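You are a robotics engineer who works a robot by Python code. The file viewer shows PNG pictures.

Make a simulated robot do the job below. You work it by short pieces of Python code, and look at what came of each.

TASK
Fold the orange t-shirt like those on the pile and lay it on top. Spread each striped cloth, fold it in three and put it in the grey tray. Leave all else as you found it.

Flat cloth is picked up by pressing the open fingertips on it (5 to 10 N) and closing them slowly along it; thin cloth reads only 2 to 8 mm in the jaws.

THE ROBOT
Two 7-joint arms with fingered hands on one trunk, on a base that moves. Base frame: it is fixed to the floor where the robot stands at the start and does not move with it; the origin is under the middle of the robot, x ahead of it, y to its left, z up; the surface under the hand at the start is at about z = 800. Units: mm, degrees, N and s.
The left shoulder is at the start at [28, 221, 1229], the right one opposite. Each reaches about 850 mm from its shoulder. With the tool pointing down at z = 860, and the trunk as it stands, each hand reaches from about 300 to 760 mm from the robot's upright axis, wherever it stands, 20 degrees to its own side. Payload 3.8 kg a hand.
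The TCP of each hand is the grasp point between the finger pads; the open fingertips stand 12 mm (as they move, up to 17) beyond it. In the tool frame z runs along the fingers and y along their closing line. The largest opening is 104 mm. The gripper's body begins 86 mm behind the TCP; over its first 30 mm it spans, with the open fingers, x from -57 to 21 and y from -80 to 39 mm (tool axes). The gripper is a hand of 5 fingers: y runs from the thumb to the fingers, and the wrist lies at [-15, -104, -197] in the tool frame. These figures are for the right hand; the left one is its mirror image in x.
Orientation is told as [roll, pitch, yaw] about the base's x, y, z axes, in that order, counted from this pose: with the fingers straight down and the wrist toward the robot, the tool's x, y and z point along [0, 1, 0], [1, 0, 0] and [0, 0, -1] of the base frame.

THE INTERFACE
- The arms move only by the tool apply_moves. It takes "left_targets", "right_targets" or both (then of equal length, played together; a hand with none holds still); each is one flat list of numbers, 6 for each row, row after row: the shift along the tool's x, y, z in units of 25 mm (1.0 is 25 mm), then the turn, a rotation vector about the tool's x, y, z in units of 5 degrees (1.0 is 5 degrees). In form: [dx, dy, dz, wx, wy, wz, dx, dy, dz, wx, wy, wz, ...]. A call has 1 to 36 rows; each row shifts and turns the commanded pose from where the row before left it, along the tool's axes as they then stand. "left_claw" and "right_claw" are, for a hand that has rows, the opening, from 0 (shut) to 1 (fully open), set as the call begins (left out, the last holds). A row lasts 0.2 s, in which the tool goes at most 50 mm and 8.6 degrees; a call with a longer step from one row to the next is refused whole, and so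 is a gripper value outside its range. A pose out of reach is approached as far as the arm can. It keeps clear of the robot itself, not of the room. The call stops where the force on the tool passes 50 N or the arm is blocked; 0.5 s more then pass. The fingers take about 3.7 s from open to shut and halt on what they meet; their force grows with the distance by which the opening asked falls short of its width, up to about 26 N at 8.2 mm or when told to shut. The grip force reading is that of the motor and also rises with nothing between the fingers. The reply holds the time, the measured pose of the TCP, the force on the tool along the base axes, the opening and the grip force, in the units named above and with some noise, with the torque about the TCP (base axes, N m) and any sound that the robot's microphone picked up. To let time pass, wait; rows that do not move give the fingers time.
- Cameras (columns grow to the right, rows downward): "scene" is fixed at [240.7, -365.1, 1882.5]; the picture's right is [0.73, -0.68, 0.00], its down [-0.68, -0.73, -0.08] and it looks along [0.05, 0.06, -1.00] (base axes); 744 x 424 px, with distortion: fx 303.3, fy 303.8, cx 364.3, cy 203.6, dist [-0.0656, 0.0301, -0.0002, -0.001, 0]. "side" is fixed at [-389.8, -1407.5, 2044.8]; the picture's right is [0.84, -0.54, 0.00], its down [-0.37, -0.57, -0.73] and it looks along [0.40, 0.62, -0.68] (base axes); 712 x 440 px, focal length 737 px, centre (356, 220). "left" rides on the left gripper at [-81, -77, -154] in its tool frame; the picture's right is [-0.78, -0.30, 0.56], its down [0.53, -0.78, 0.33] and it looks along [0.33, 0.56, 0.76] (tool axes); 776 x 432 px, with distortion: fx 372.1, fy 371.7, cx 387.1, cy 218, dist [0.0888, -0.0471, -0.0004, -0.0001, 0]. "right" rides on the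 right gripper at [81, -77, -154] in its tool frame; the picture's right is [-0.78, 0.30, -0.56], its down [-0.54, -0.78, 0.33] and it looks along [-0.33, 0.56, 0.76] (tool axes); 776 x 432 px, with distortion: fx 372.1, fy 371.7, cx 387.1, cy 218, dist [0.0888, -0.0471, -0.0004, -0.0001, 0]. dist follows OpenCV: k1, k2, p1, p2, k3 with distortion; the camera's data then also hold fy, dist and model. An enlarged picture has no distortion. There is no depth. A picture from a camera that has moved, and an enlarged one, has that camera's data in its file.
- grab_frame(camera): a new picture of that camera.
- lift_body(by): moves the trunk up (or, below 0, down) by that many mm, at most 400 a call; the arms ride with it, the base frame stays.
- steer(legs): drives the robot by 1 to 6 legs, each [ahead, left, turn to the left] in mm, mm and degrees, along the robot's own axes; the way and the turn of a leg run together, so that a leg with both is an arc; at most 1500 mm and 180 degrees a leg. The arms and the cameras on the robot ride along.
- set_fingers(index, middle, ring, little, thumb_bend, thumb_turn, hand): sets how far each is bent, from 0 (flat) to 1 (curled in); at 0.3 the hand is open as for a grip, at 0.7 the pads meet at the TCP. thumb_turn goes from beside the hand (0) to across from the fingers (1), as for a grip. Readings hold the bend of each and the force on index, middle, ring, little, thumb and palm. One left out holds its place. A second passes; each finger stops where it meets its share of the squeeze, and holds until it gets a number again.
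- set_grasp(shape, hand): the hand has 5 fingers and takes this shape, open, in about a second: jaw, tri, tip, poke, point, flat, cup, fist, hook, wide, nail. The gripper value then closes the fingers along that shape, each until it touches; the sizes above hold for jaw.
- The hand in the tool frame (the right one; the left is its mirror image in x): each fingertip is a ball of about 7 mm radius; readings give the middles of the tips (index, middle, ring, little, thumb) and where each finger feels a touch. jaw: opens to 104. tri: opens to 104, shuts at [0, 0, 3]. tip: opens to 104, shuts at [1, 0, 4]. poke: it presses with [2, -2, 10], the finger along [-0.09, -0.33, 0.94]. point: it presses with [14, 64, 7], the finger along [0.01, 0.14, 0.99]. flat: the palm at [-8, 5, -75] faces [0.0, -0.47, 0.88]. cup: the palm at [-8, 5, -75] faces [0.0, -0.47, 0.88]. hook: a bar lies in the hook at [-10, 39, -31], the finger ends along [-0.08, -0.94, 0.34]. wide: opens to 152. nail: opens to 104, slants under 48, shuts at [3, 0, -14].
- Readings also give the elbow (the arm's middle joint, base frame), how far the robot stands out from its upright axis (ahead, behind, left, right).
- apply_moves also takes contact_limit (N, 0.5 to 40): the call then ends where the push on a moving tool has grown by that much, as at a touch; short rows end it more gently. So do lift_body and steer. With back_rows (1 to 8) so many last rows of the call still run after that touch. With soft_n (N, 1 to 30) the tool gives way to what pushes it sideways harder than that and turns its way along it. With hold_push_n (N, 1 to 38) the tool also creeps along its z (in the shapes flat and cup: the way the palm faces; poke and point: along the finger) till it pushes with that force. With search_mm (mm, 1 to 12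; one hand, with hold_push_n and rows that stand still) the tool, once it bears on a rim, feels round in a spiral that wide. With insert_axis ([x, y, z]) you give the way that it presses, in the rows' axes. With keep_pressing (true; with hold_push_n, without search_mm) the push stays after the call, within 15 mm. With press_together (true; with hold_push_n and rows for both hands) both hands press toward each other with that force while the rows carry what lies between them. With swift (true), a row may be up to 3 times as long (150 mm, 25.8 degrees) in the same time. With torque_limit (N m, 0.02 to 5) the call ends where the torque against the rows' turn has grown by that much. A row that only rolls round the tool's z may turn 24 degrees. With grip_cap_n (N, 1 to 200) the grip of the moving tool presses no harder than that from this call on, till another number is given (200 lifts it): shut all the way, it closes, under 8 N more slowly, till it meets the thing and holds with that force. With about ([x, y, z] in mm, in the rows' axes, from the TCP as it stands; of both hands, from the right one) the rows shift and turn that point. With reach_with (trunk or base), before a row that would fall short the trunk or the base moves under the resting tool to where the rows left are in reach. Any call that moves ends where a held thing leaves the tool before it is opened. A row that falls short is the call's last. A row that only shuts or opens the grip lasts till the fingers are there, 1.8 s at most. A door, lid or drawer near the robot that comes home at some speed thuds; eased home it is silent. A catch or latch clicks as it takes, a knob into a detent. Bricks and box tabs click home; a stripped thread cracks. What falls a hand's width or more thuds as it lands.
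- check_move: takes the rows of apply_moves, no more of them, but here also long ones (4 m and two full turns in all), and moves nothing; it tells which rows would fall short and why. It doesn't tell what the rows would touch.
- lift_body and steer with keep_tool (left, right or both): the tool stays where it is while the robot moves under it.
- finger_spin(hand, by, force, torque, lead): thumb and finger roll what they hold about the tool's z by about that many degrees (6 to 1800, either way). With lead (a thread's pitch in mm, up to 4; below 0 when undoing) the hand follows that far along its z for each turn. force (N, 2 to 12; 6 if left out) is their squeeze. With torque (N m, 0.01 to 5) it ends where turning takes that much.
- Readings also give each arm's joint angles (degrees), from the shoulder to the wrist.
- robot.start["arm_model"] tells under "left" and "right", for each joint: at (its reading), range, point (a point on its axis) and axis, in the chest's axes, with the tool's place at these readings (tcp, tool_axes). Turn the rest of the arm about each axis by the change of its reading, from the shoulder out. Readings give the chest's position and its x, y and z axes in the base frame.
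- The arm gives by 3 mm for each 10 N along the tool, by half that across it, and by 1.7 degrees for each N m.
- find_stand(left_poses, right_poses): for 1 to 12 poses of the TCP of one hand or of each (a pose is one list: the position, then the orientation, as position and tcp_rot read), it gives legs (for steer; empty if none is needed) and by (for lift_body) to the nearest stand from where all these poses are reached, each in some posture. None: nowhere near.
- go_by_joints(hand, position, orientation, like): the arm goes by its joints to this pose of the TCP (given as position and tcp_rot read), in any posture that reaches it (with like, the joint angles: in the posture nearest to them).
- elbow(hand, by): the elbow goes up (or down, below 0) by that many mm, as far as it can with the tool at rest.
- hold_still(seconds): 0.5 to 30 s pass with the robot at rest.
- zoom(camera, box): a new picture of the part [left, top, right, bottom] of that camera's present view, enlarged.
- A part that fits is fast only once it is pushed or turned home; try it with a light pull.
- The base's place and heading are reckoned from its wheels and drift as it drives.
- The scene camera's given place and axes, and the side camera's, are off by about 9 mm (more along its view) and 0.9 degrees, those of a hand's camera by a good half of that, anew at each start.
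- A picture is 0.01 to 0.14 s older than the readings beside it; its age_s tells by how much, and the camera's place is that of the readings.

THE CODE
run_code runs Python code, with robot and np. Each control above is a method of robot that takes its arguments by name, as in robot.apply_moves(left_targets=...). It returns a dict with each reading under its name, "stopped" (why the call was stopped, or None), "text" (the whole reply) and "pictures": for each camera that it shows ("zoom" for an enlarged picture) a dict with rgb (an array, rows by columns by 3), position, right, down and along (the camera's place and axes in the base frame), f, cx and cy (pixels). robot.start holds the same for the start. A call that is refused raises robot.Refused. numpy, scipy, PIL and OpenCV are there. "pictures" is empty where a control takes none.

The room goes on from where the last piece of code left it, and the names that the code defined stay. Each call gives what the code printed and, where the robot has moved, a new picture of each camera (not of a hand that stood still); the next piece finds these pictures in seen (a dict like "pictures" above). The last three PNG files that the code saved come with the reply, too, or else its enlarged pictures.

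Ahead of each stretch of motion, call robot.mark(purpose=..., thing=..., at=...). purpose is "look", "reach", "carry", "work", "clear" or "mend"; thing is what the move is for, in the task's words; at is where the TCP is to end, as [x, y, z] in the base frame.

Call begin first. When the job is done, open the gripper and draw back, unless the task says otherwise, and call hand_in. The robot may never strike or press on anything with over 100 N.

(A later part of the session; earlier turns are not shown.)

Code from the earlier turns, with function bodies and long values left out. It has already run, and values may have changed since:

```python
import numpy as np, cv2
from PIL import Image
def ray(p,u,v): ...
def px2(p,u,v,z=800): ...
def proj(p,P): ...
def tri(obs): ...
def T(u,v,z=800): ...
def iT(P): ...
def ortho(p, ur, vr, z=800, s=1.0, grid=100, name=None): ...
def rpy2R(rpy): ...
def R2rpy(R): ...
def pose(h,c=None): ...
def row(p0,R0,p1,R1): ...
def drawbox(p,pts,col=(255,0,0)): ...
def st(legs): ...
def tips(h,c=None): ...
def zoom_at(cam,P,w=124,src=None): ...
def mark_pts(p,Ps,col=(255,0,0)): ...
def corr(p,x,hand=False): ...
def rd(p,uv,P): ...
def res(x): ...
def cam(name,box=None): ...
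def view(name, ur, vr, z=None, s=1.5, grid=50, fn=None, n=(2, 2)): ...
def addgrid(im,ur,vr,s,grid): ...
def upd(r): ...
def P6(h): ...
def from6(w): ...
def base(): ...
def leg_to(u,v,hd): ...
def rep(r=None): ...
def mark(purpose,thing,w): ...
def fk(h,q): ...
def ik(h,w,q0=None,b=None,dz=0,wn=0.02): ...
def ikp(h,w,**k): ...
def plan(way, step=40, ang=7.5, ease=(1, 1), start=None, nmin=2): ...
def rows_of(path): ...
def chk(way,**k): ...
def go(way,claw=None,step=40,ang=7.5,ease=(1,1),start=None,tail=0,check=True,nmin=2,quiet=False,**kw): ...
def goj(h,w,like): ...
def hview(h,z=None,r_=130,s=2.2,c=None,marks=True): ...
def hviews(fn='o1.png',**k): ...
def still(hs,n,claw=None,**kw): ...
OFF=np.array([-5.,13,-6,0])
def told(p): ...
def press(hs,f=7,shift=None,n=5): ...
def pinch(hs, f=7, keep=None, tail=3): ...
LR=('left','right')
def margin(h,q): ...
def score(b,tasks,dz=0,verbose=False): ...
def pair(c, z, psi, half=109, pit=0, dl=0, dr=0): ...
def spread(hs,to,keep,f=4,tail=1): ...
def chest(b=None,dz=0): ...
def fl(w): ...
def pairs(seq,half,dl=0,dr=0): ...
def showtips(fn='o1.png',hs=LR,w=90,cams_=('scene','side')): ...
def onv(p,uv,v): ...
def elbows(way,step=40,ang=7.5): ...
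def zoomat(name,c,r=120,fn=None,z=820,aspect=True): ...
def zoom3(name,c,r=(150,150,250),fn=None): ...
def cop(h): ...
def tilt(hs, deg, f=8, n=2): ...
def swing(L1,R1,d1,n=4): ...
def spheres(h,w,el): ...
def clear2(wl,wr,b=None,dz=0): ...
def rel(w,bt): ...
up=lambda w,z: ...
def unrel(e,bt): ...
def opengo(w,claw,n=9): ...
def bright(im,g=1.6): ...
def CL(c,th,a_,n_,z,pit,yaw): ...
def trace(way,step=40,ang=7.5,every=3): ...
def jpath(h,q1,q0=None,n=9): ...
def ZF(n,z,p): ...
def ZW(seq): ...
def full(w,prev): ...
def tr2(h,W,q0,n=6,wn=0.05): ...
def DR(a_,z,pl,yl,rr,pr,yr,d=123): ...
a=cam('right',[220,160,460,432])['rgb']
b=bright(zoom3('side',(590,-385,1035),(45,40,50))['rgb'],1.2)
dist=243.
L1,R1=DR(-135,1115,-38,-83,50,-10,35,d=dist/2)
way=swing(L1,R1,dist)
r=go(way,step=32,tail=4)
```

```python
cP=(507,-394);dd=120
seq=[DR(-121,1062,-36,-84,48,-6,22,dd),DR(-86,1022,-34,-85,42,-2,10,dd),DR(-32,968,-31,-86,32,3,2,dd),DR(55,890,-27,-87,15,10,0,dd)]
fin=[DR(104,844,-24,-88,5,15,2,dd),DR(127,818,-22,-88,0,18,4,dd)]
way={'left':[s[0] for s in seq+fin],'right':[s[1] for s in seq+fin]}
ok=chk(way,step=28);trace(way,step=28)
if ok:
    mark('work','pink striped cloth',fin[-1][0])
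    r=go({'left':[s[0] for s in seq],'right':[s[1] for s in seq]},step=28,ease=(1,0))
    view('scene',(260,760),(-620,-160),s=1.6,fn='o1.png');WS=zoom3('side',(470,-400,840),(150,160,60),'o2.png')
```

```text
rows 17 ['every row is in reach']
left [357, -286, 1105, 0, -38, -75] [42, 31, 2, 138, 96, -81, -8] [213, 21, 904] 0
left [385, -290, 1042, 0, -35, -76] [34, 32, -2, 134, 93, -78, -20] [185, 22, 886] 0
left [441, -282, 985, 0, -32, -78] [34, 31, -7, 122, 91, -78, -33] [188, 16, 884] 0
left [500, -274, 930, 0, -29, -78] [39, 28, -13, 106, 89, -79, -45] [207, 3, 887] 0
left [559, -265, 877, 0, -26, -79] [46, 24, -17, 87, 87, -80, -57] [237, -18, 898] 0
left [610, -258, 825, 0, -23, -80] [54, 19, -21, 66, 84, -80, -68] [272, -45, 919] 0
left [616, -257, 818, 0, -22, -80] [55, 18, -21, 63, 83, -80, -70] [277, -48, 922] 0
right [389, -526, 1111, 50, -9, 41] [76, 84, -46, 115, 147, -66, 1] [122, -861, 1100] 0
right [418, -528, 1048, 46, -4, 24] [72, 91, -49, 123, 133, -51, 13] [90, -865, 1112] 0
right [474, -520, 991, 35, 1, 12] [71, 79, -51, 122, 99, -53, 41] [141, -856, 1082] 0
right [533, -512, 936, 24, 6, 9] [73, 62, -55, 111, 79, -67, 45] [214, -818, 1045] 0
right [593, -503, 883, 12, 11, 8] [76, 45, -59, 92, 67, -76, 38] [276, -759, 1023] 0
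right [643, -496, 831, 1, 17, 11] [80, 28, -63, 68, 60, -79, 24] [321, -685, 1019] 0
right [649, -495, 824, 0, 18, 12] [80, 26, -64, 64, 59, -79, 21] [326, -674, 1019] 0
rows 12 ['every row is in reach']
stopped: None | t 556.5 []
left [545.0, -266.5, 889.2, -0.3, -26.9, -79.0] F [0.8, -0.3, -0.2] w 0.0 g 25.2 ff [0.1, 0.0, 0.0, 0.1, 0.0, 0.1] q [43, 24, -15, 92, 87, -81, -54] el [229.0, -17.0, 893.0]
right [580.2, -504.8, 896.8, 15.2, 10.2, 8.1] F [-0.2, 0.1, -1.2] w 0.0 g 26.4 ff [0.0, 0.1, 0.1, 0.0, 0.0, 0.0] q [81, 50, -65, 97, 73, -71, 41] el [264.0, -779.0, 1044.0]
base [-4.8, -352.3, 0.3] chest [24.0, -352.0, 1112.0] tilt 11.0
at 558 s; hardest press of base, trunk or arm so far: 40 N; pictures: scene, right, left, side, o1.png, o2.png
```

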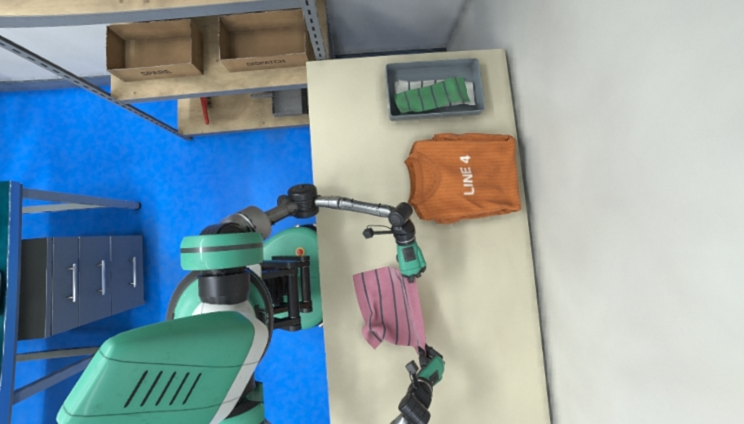

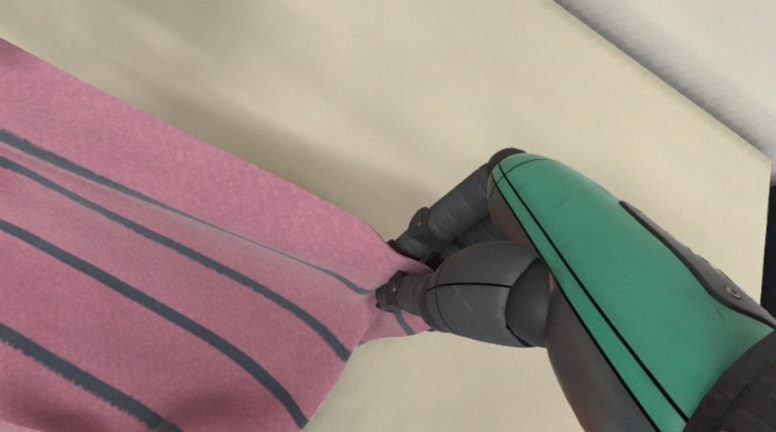

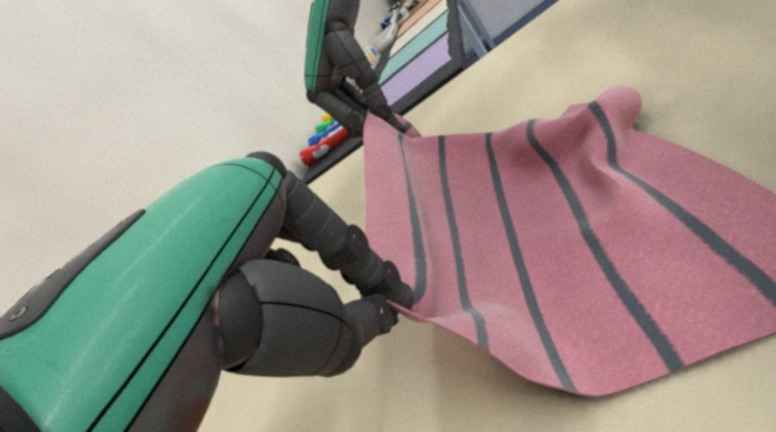

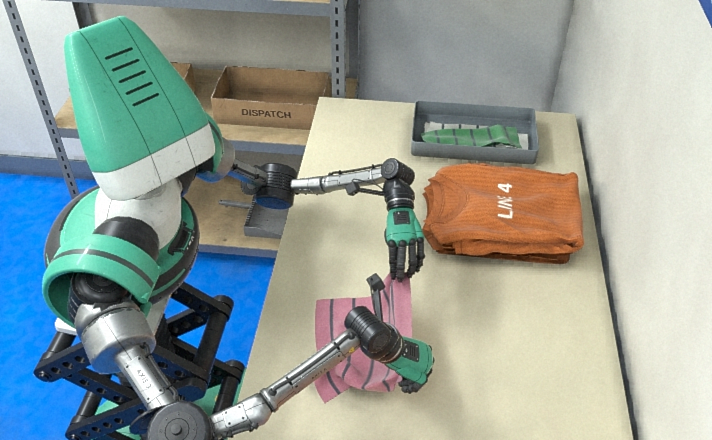

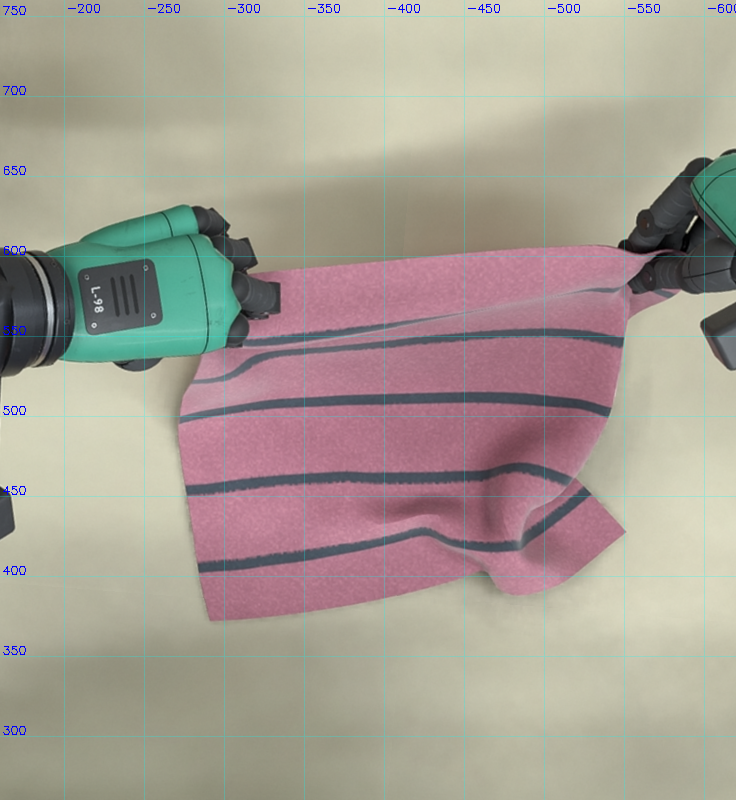

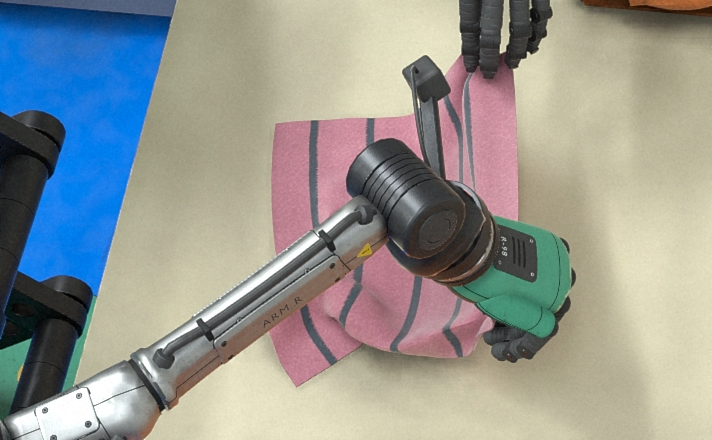

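```python
l1,r1=DR(108,850,-24,-88,5,15,2,dd);l2,r2=DR(129,819,-22,-88,0,18,4,dd)
r1=(r1[0]+10,r1[1]+1,r1[2]+2,*r1[3:]);r2=(r2[0]+14,r2[1]+2,r2[2],*r2[3:])
r=go({'left':[l1,l2],'right':[r1,r2]},step=22,ease=(0,1),tail=2)
view('scene',(300,760),(-620,-160),s=1.7,fn='o1.png');WS=zoom3('side',(520,-400,820),(160,160,40),'o2.png')
```

```text
rows 7 ['every row is in reach']
stopped: None | t 559.6 []
left [618.1, -257.0, 819.4, 0.3, -22.1, -80.2] F [0.4, -0.6, -0.1] w 0.0 g 26.1 ff [0.0, 0.0, 0.0, 0.1, 0.0, 0.0] q [56, 18, -21, 63, 83, -80, -70] el [277.0, -50.0, 922.0]
right [665.8, -493.7, 824.8, -0.3, 17.6, 11.4] F [-0.3, 0.4, -0.3] w 0.0 g 25.9 ff [0.0, 0.0, 0.0, 0.0, 0.0, 0.0] q [87, 24, -74, 58, 66, -74, 21] el [335.0, -665.0, 1044.0]
base [-4.9, -352.3, 0.3] chest [24.0, -352.0, 1111.0] tilt 11.0
at 560 s; hardest press of base, trunk or arm so far: 40 N; pictures: scene, right, left, side, o1.png, o2.png
```

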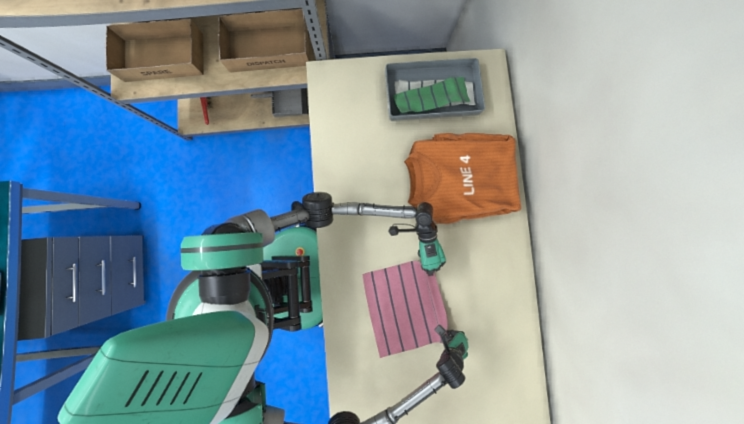

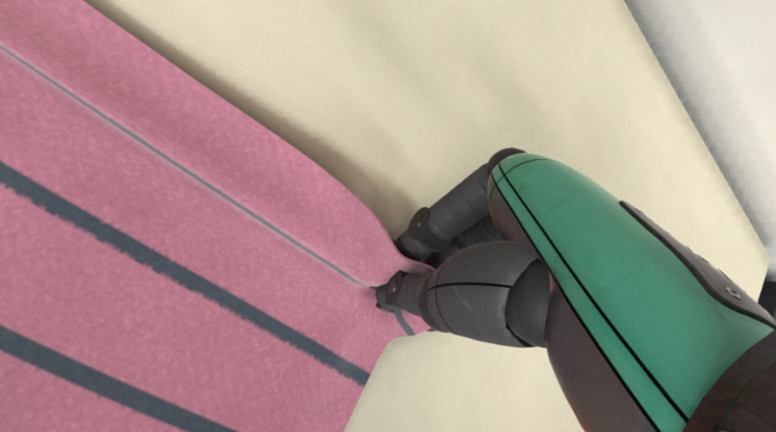

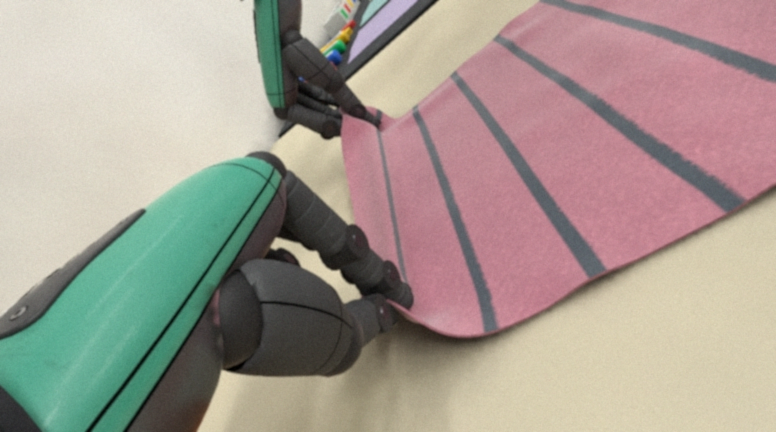

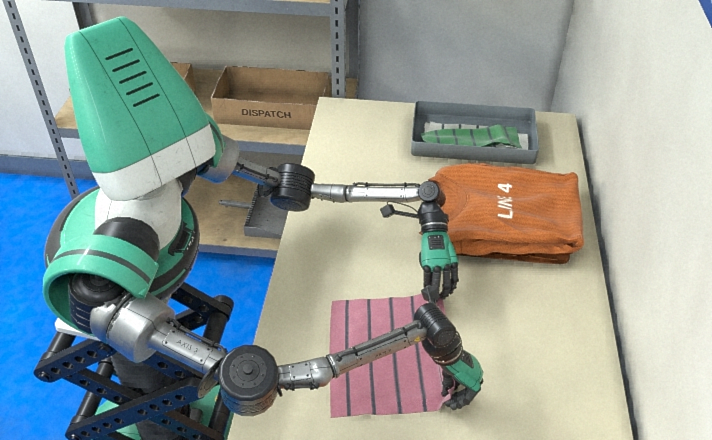

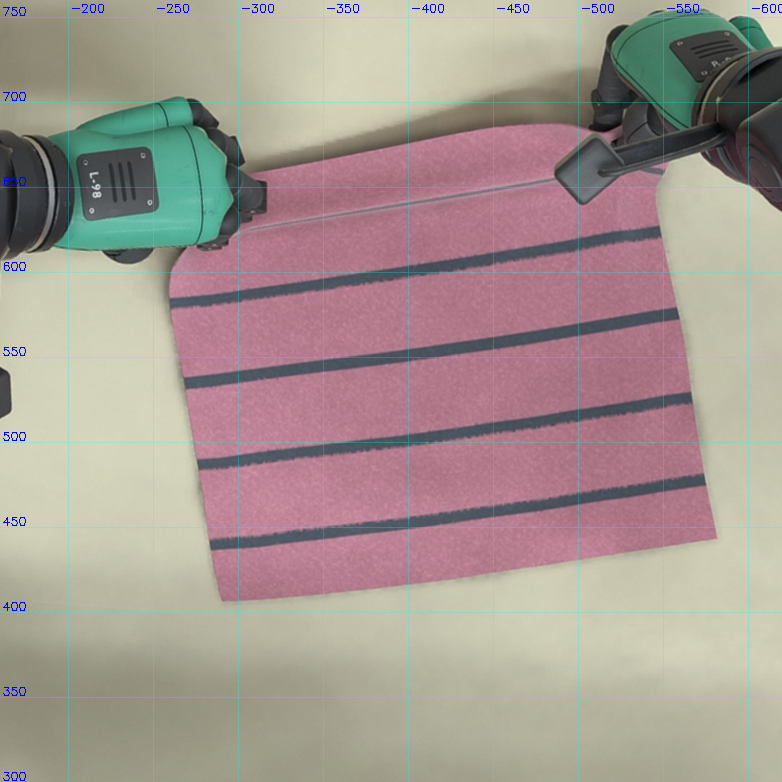

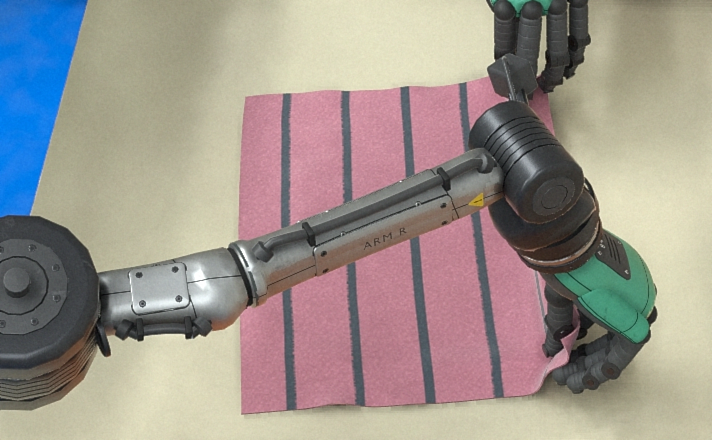

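```python
mark('clear','pink striped cloth',(616,-228,835))
r=still(LR,4,claw={'left':0.26,'right':0.26})
if r['stopped']: print(r['stopped']);r=still(LR,3)
way={'left':[(615,-238,820,0,-22,-80),(613,-222,832,0,-18,-80),(613,-235,875,0,-10,-80)],'right':[(676,-512,826,0,16,12),(684,-536,838,0,13,16),(660,-548,880,0,8,30)]}
r=go(way,step=16,ease=(1,0))
view('scene',(340,760),(-620,-180),s=1.7,fn='o1.png');WS=zoom3('side',(560,-400,820),(160,160,40),'o2.png')
```

```text
rows 8 ['every row is in reach']
stopped: None | t 563.3 []
left [613.0, -234.9, 874.9, -0.1, -10.1, -79.7] F [0.5, -0.1, -0.5] w 28.1 g 0.0 ff [0.0, 0.0, 0.0, 0.0, 0.0, 0.1] q [63, 21, -25, 69, 77, -88, -58] el [295.0, -35.0, 953.0]
right [659.9, -548.6, 879.6, 0.5, 7.9, 30.1] F [-0.8, 0.0, -0.9] w 29.0 g 0.0 ff [0.0, 0.1, 0.0, 0.1, 0.0, 0.0] q [86, 39, -68, 71, 76, -69, -1] el [303.0, -735.0, 1052.0]
base [-4.9, -352.3, 0.3] chest [24.0, -352.0, 1111.0] tilt 11.0
at 563 s; hardest press of base, trunk or arm so far: 40 N; pictures: scene, right, left, side, o1.png, o2.png
```

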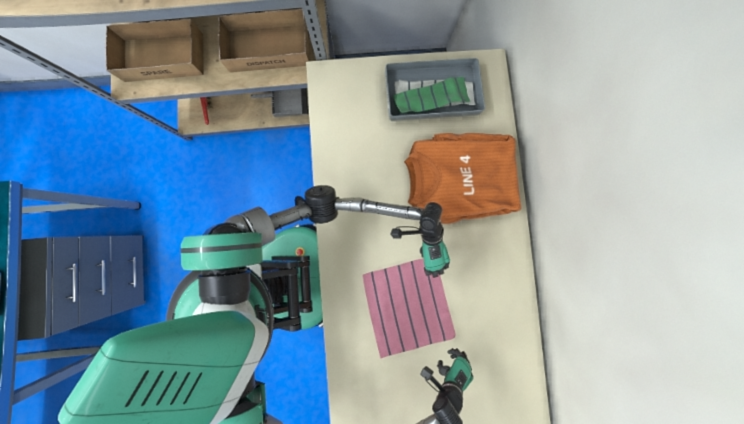

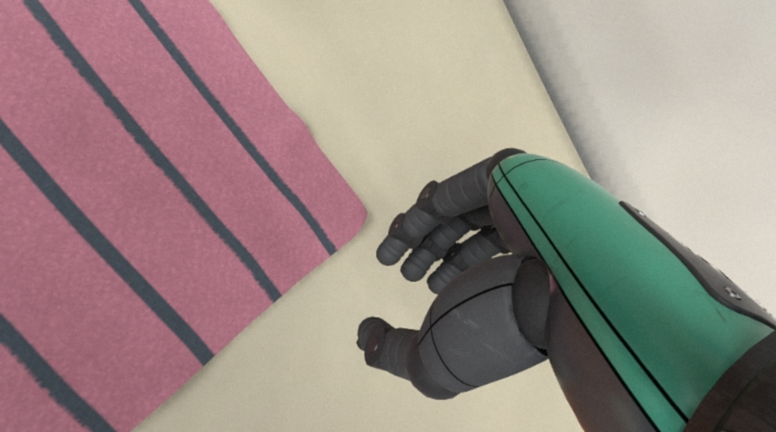

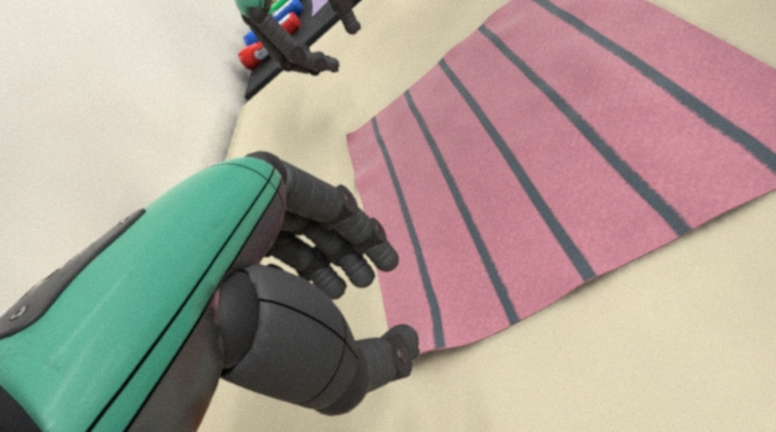

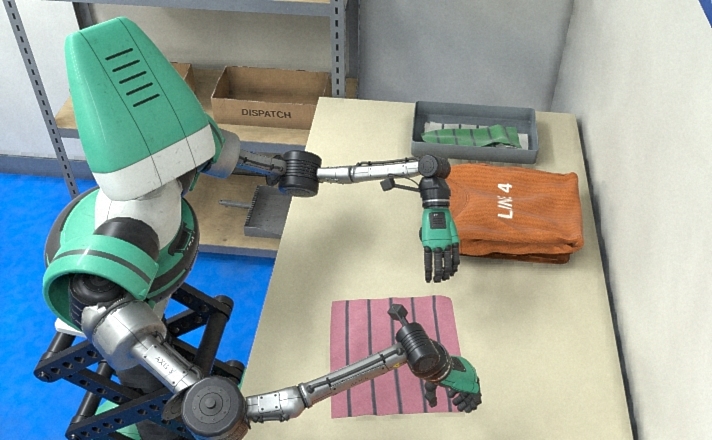

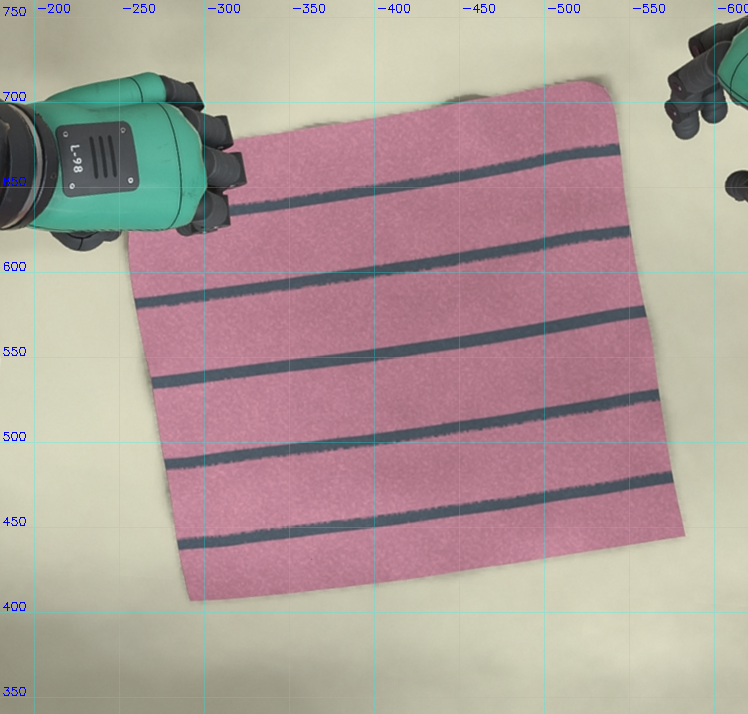

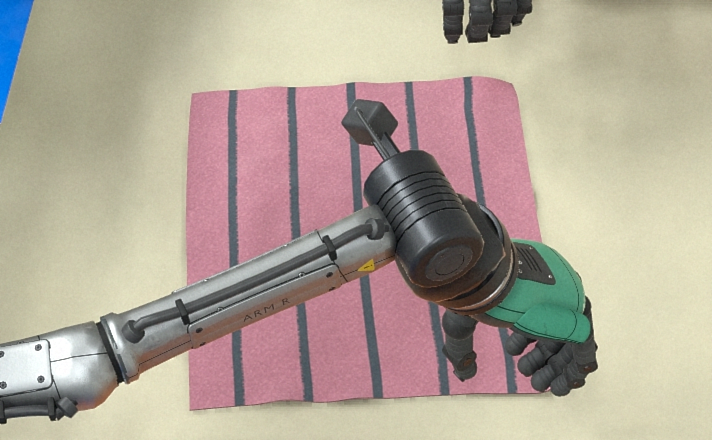

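```python
mark('reach','pink striped cloth',(672,-427,804))
r=upd(robot.steer(legs=[leg_to(50,-367,0)]));rep(r)
OFF[:3]=[-2,14,-6]
way={'left':[(669,-330,880,0,-4,-80),(671,-410,862,0,0,-81),(672,-426,835,0,0,-81)],'right':[(610,-530,895,0,3,55),(490,-480,875,0,0,90),(451,-468,843,0,0,99)]}
trace(way)
r=go(way,claw={'left':0.455,'right':0.455},step=35)
a=hview('left',z=794,r_=120,s=2.6);b=hview('right',z=802,r_=120,s=2.6);Image.fromarray(np.hstack([a,b])).save('o1.png')
view('scene',(340,780),(-620,-180),s=1.7,fn='o2.png');ZP=showtips('o3.png')
```

```text
stopped: None | t 565.1 []
left [667.8, -254.1, 875.5, -0.1, -10.2, -80.1] F [0.4, -0.3, -0.2] w 28.1 g 0.1 ff [0.0, 0.0, 0.0, 0.0, 0.0, 0.0] q [63, 21, -25, 69, 77, -88, -58] el [351.0, -53.0, 953.0]
right [712.2, -567.5, 880.3, 0.5, 8.0, 29.6] F [-0.7, -0.2, -0.2] w 29.0 g 0.0 ff [0.1, 0.0, 0.0, 0.0, 0.0, 0.0] q [86, 39, -68, 71, 76, -69, -1] el [355.0, -752.0, 1053.0]
base [54.1, -373.9, -0.2] chest [78.0, -367.0, 1111.0] tilt 11.0
left [668, -262, 877, 0, -9, -80] [64, 21, -26, 69, 77, -88, -57] [353, -55, 955] 0
left [669, -318, 880, 0, -5, -80] [68, 15, -32, 67, 71, -86, -50] [370, -86, 966] 0
left [670, -371, 876, 0, -1, -80] [71, 8, -37, 62, 68, -84, -47] [382, -121, 980] 0
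left [671, -415, 857, 0, 0, -81] [74, 3, -42, 54, 66, -80, -47] [387, -153, 990] 0
left [672, -426, 835, 0, 0, -81] [74, 1, -44, 51, 67, -77, -49] [386, -161, 987] 0
right [702, -564, 883, 0, 7, 32] [86, 41, -68, 75, 77, -69, -2] [349, -760, 1052] 0
right [627, -536, 895, 0, 4, 51] [83, 52, -68, 95, 86, -66, -12] [311, -802, 1053] 0
right [554, -506, 891, 0, 1, 72] [81, 58, -68, 106, 97, -65, -28] [289, -820, 1052] 0
right [479, -476, 869, 0, 0, 93] [78, 59, -70, 115, 104, -67, -44] [280, -825, 1045] 0
right [451, -468, 843, 0, 0, 99] [75, 59, -72, 118, 103, -65, -48] [276, -826, 1036] 0
rows 12 ['every row is in reach']
stopped: None | t 567.9 []
left [672.0, -426.1, 835.1, -0.0, -0.1, -81.2] F [0.1, -0.6, -0.1] w 46.9 g 0.1 ff [0.1, 0.0, 0.0, 0.0, 0.0, 0.0] q [72, 0, -39, 51, 63, -79, -50] el [383.0, -168.0, 981.0]
right [451.3, -467.9, 843.4, -0.2, 0.0, 99.2] F [-0.6, -0.4, -0.4] w 47.5 g 0.0 ff [0.0, 0.0, 0.0, 0.0, 0.0, 0.0] q [68, 58, -64, 118, 100, -69, -48] el [273.0, -822.0, 1017.0]
base [54.1, -373.8, -0.2] chest [78.0, -367.0, 1110.0] tilt 11.1
scene left [[361.0, 274.0], [399.0, 261.0], [441.0, 256.0], [487.0, 262.0], [338.0, 124.0]] px/mm 2.38
scene right [[334.0, 121.0], [374.0, 111.0], [416.0, 104.0], [453.0, 100.0], [387.0, 272.0]] px/mm 2.44
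side left [[341.0, 369.0], [409.0, 364.0], [479.0, 353.0], [546.0, 328.0], [333.0, 165.0]] px/mm 3.96
side right [[328.0, 164.0], [395.0, 163.0], [463.0, 150.0], [522.0, 115.0], [360.0, 373.0]] px/mm 4.01
at 568 s; hardest press of base, trunk or arm so far: 40 N; pictures: scene, right, left, side, o1.png, o2.png, o3.png
```

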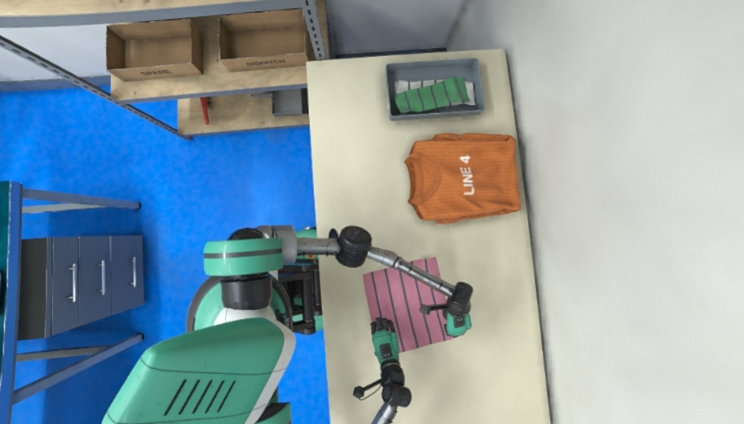

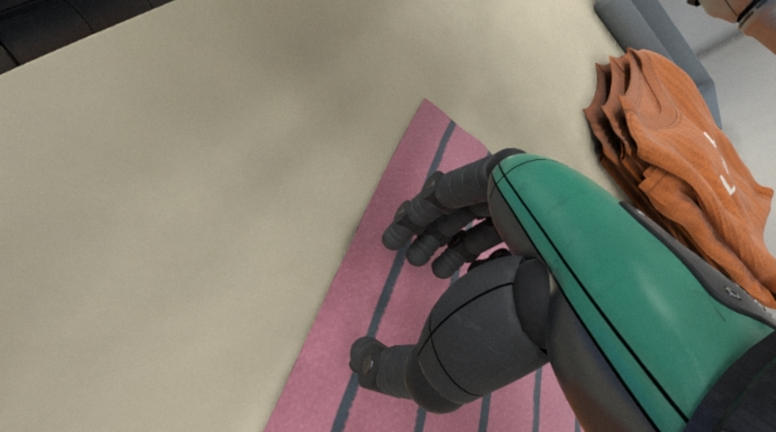

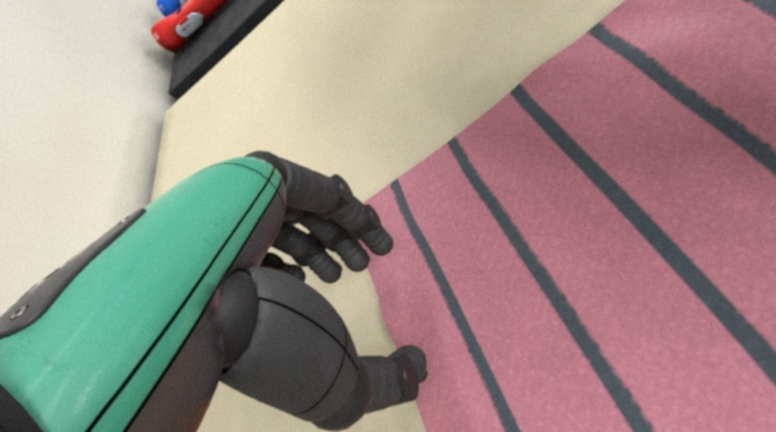

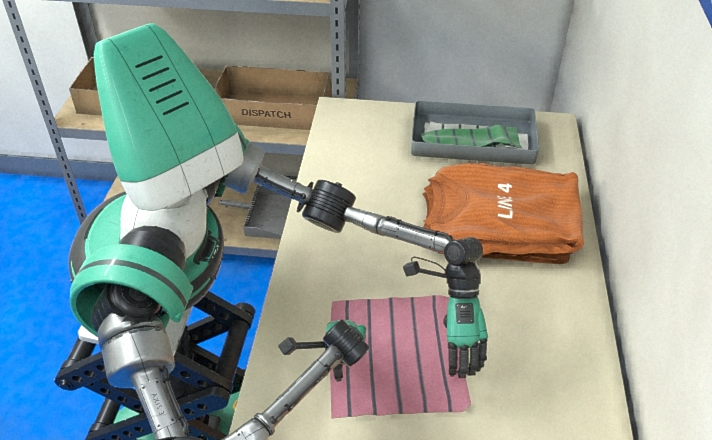

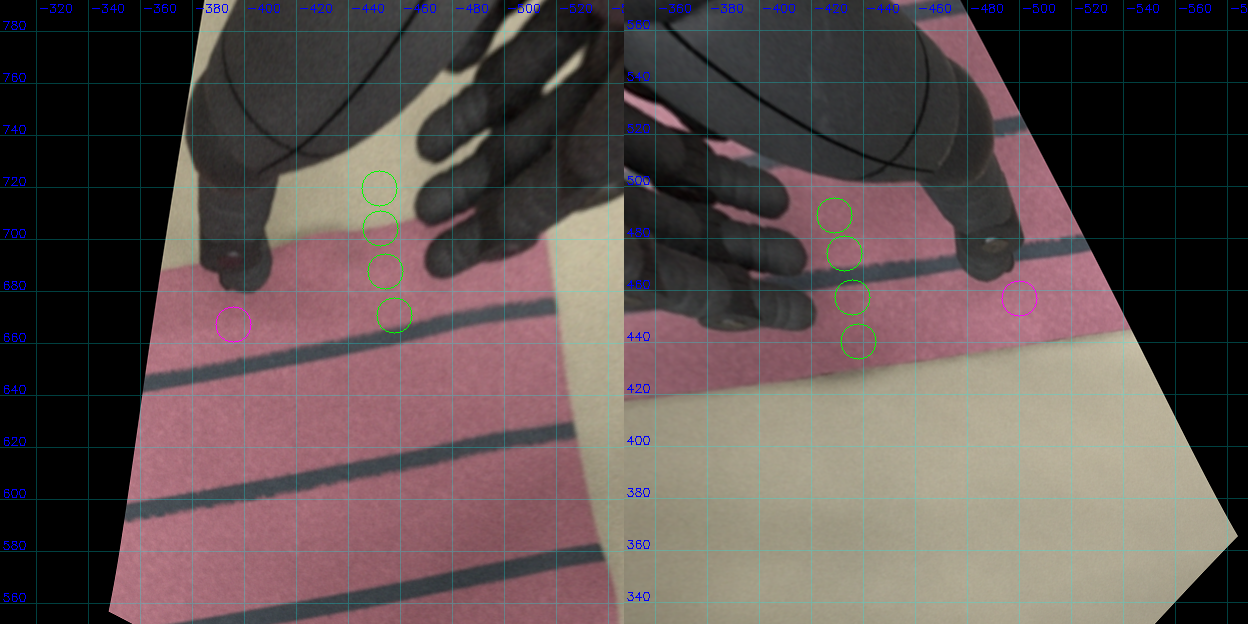

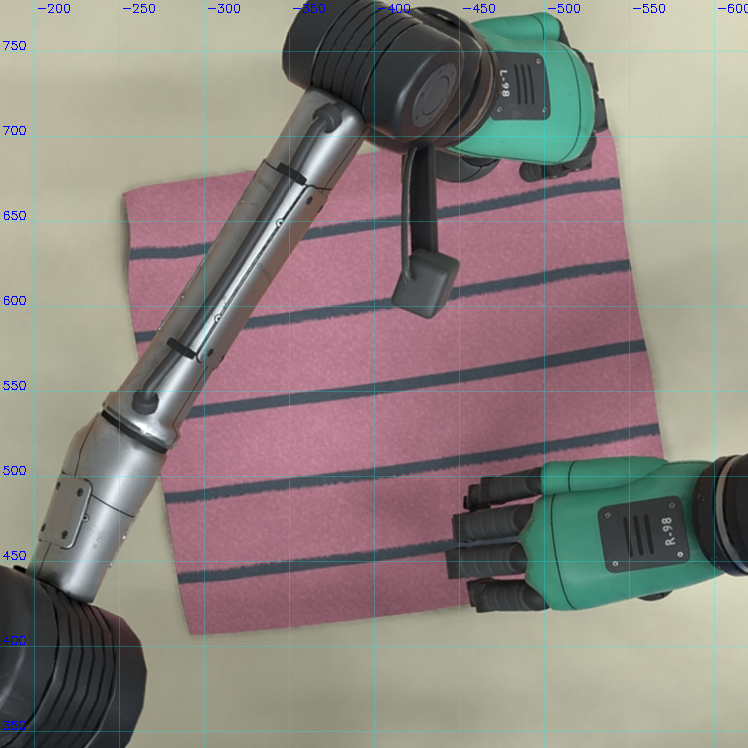

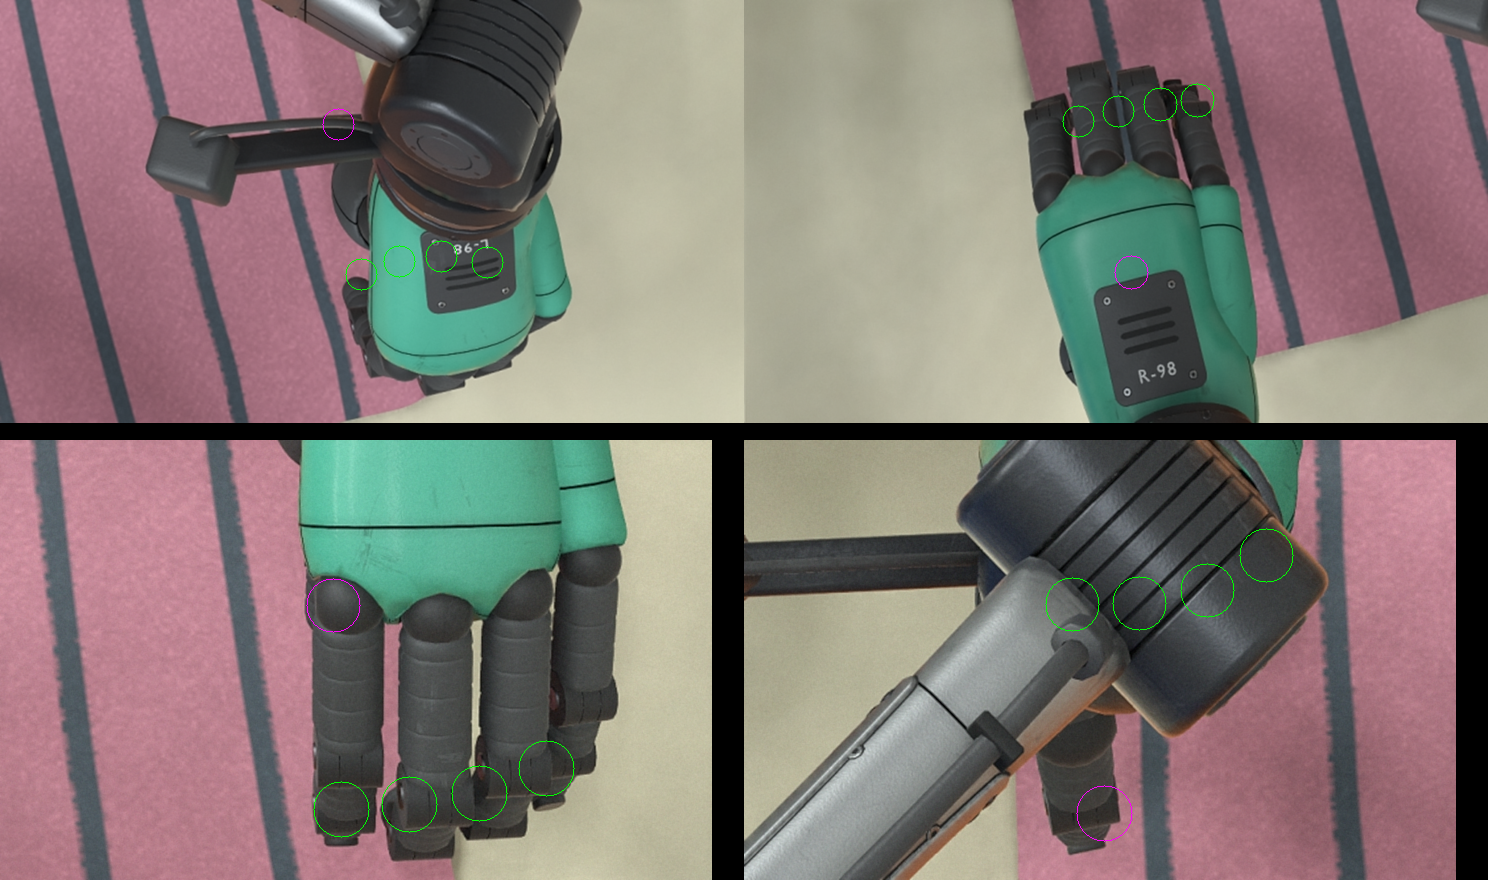

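```python
print(iT(px2(cam('right'),426,98,802)).round(),[iT(px2(cam('left'),*q,793)).round().tolist() for q in [(393,181),(595,25)]])
way={'left':[(674,-423,811,0,0,-81)],'right':[(451,-465,821,0,0,99)]}
r=go(way,step=14,quiet=True,check=False)
r=press(LR,8.5);rep(r);print(cop('left'),cop('right'))
a=hview('left',z=P6('left')[2]-10,r_=120,s=2.6);b=hview('right',z=P6('right')[2]-10,r_=120,s=2.6);Image.fromarray(np.hstack([a,b])).save('o1.png')
print(iT(px2(cam('right'),426,98,802)).round())
```

```text
[ 413. -274.  802.] [[675.0, -520.0, 793.0], [530.0, -548.0, 793.0]]
stopped: None | t 570.8 []
left [673.4, -423.8, 803.2, 0.4, 0.1, -80.8] F [0.7, 0.2, 10.6] w 47.5 g 0.0 ff [0.0, 0.0, 0.0, 0.0, 0.5, 0.1] q [70, -1, -40, 48, 62, -75, -53] el [379.0, -172.0, 974.0]
right [450.3, -464.7, 813.1, -0.3, 0.0, 98.6] F [-0.8, -0.8, 11.1] w 46.9 g 0.0 ff [0.1, 0.1, 0.1, 0.1, 0.0, 0.1] q [66, 57, -67, 116, 98, -65, -49] el [272.0, -819.0, 1010.0]
base [54.1, -373.8, -0.2] chest [76.0, -367.0, 1111.0] tilt 10.9
[ -0.5 -29.9 -10.6] [-10.    5.7 -11.1]
[ 409. -315.  802.]
at 571 s; hardest press of base, trunk or arm so far: 40 N; pictures: scene, right, left, side, o1.png
```

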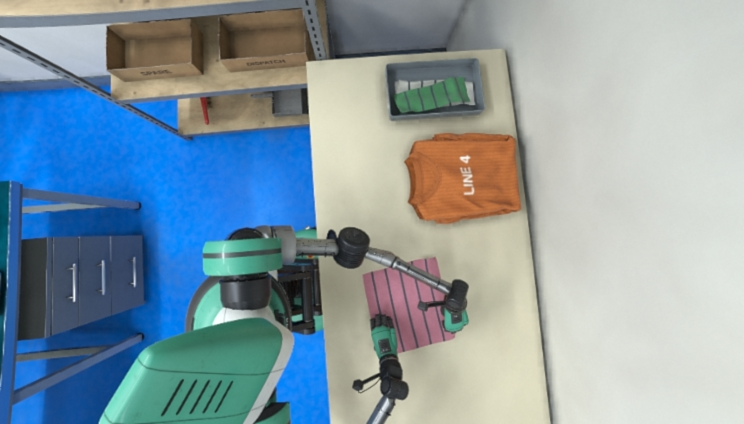

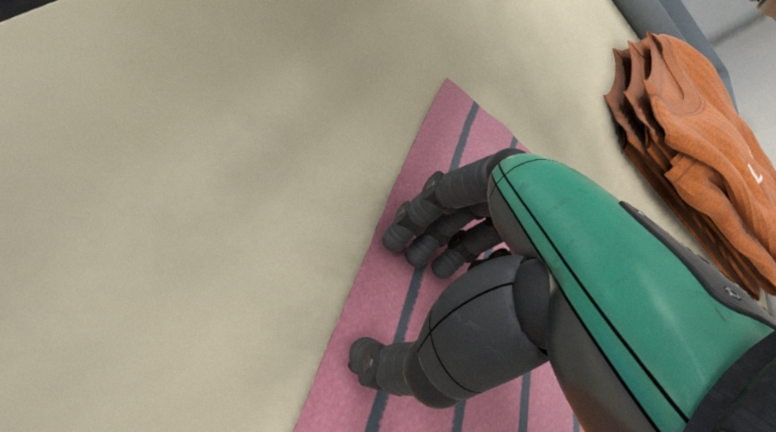

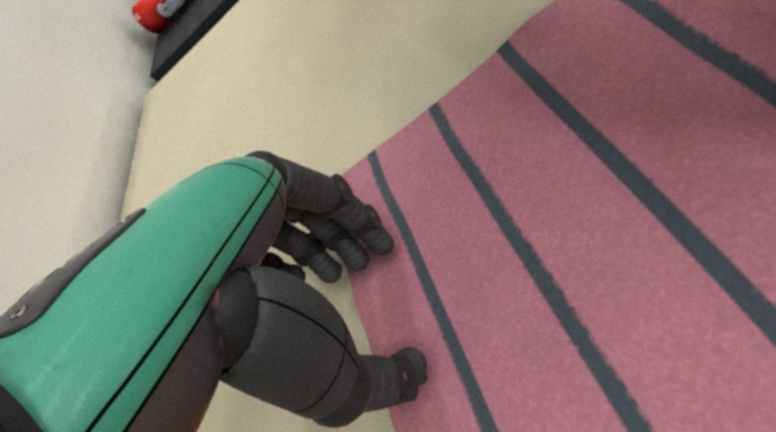

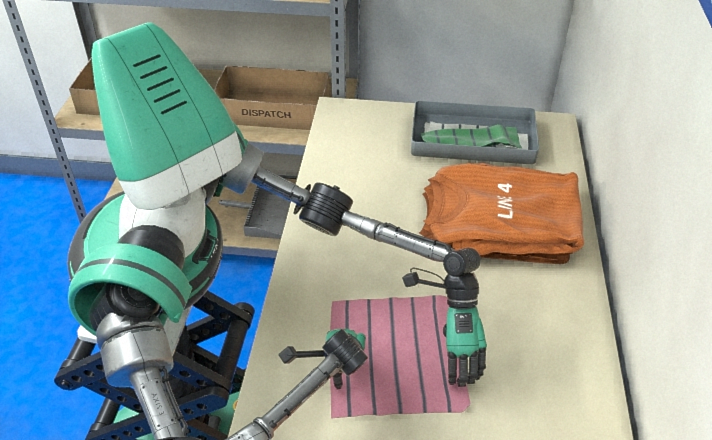

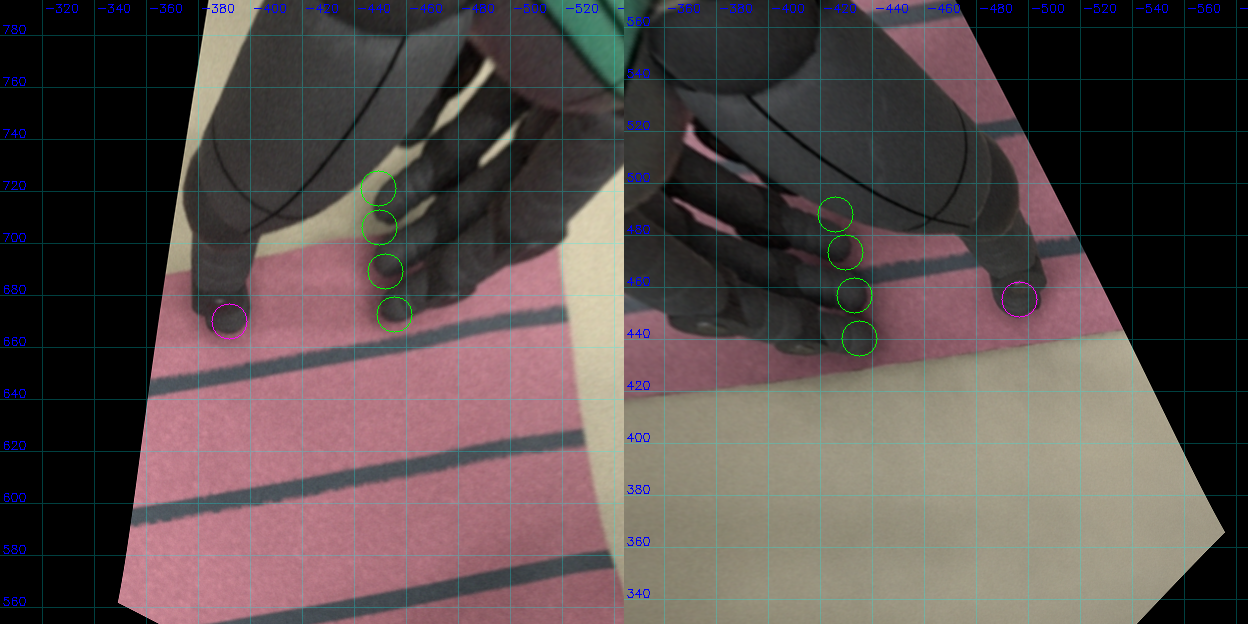

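```python
r=tilt(LR,{'left':1.2,'right':0},f=8.5,n=2);print(cop('left'),cop('right'))
L0=P6('left');R0=P6('right')
if abs(cop('left')[1])<22:
    mark('work','pink striped cloth',(L0[0]+4,L0[1]-23,L0[2]))
    r=pinch(LR,8.5,keep={'left':'fingers','right':'thumb'});rep(r)
    im=view('scene',(340,780),(-620,-180),s=1.7,fn='o1.png')
```

```text
[-8.4 29.6 -8.7] [-8.7 40.5 -7.6]
at 572 s; hardest press of base, trunk or arm so far: 40 N; pictures: scene, left, side
```

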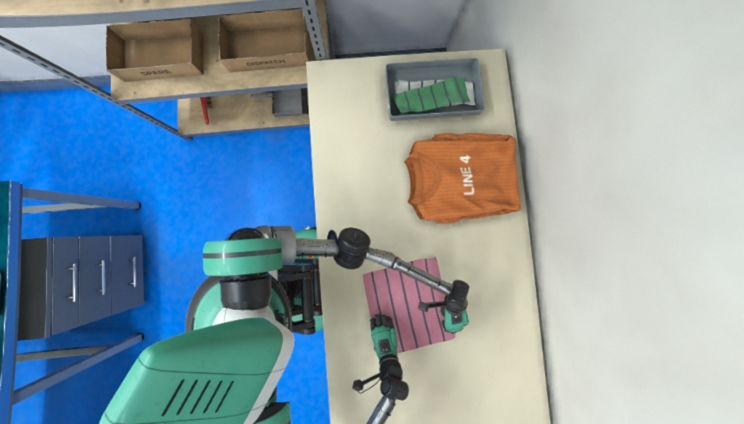

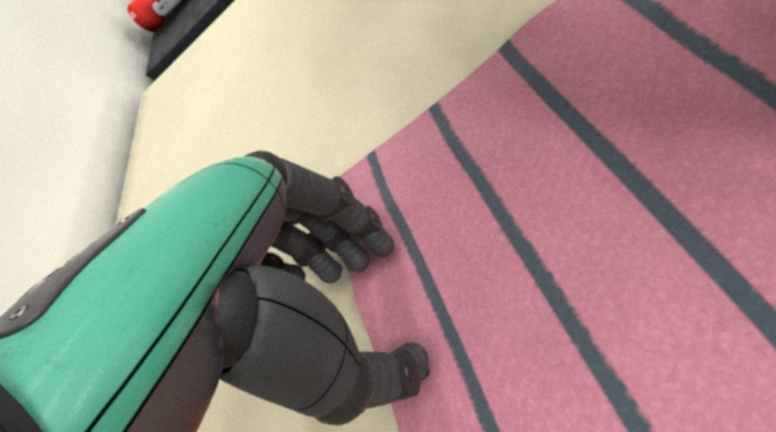

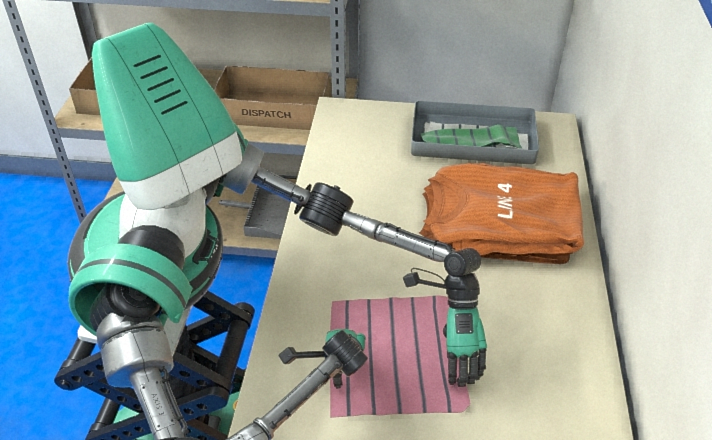

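```python
print(P6('left').round(1),P6('right').round(1))
r=tilt(LR,{'left':-0.6,'right':-0.6},f=9.5,n=2);print(cop('left'),cop('right'),P6('left').round(1),P6('right').round(1))
L0=P6('left');R0=P6('right')
if abs(cop('left')[1])<24 and abs(cop('right')[1]-8)<24:
    mark('work','pink striped cloth',(L0[0]+4,L0[1]-23,L0[2]))
    r=pinch(LR,9,keep={'left':'fingers','right':'thumb'});rep(r)
    im=view('scene',(340,780),(-620,-180),s=1.7,fn='o1.png')
```

```text
[ 6.734e+02 -4.242e+02  8.036e+02  1.000e-01  6.000e-01 -8.090e+01] [ 4.500e+02 -4.650e+02  8.129e+02 -2.000e-01 -3.000e-01  9.870e+01]
[ -0.7 -22.1  -9.5] [ -1.8   0.4 -10.3] [ 6.732e+02 -4.241e+02  8.033e+02  4.000e-01  3.000e-01 -8.090e+01] [ 4.500e+02 -4.647e+02  8.133e+02  0.000e+00 -6.000e-01  9.860e+01]
stopped: None | t 575.8 []
left [677.3, -447.0, 803.5, 0.4, 0.3, -81.0] F [0.6, -0.5, 9.0] w 0.0 g 26.0 ff [0.1, 0.0, 0.1, 0.0, 0.0, 0.0] q [73, -6, -40, 41, 61, -73, -54] el [382.0, -193.0, 989.0]
right [453.6, -487.8, 813.2, -0.1, -0.5, 98.7] F [-1.3, -0.1, 9.1] w 0.0 g 26.3 ff [0.0, 0.0, 0.0, 0.0, 0.1, 0.1] q [65, 60, -65, 116, 101, -66, -54] el [259.0, -829.0, 1015.0]
base [54.1, -373.9, -0.2] chest [76.0, -367.0, 1111.0] tilt 10.9
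at 576 s; hardest press of base, trunk or arm so far: 40 N; pictures: scene, right, left, side, o1.png
```

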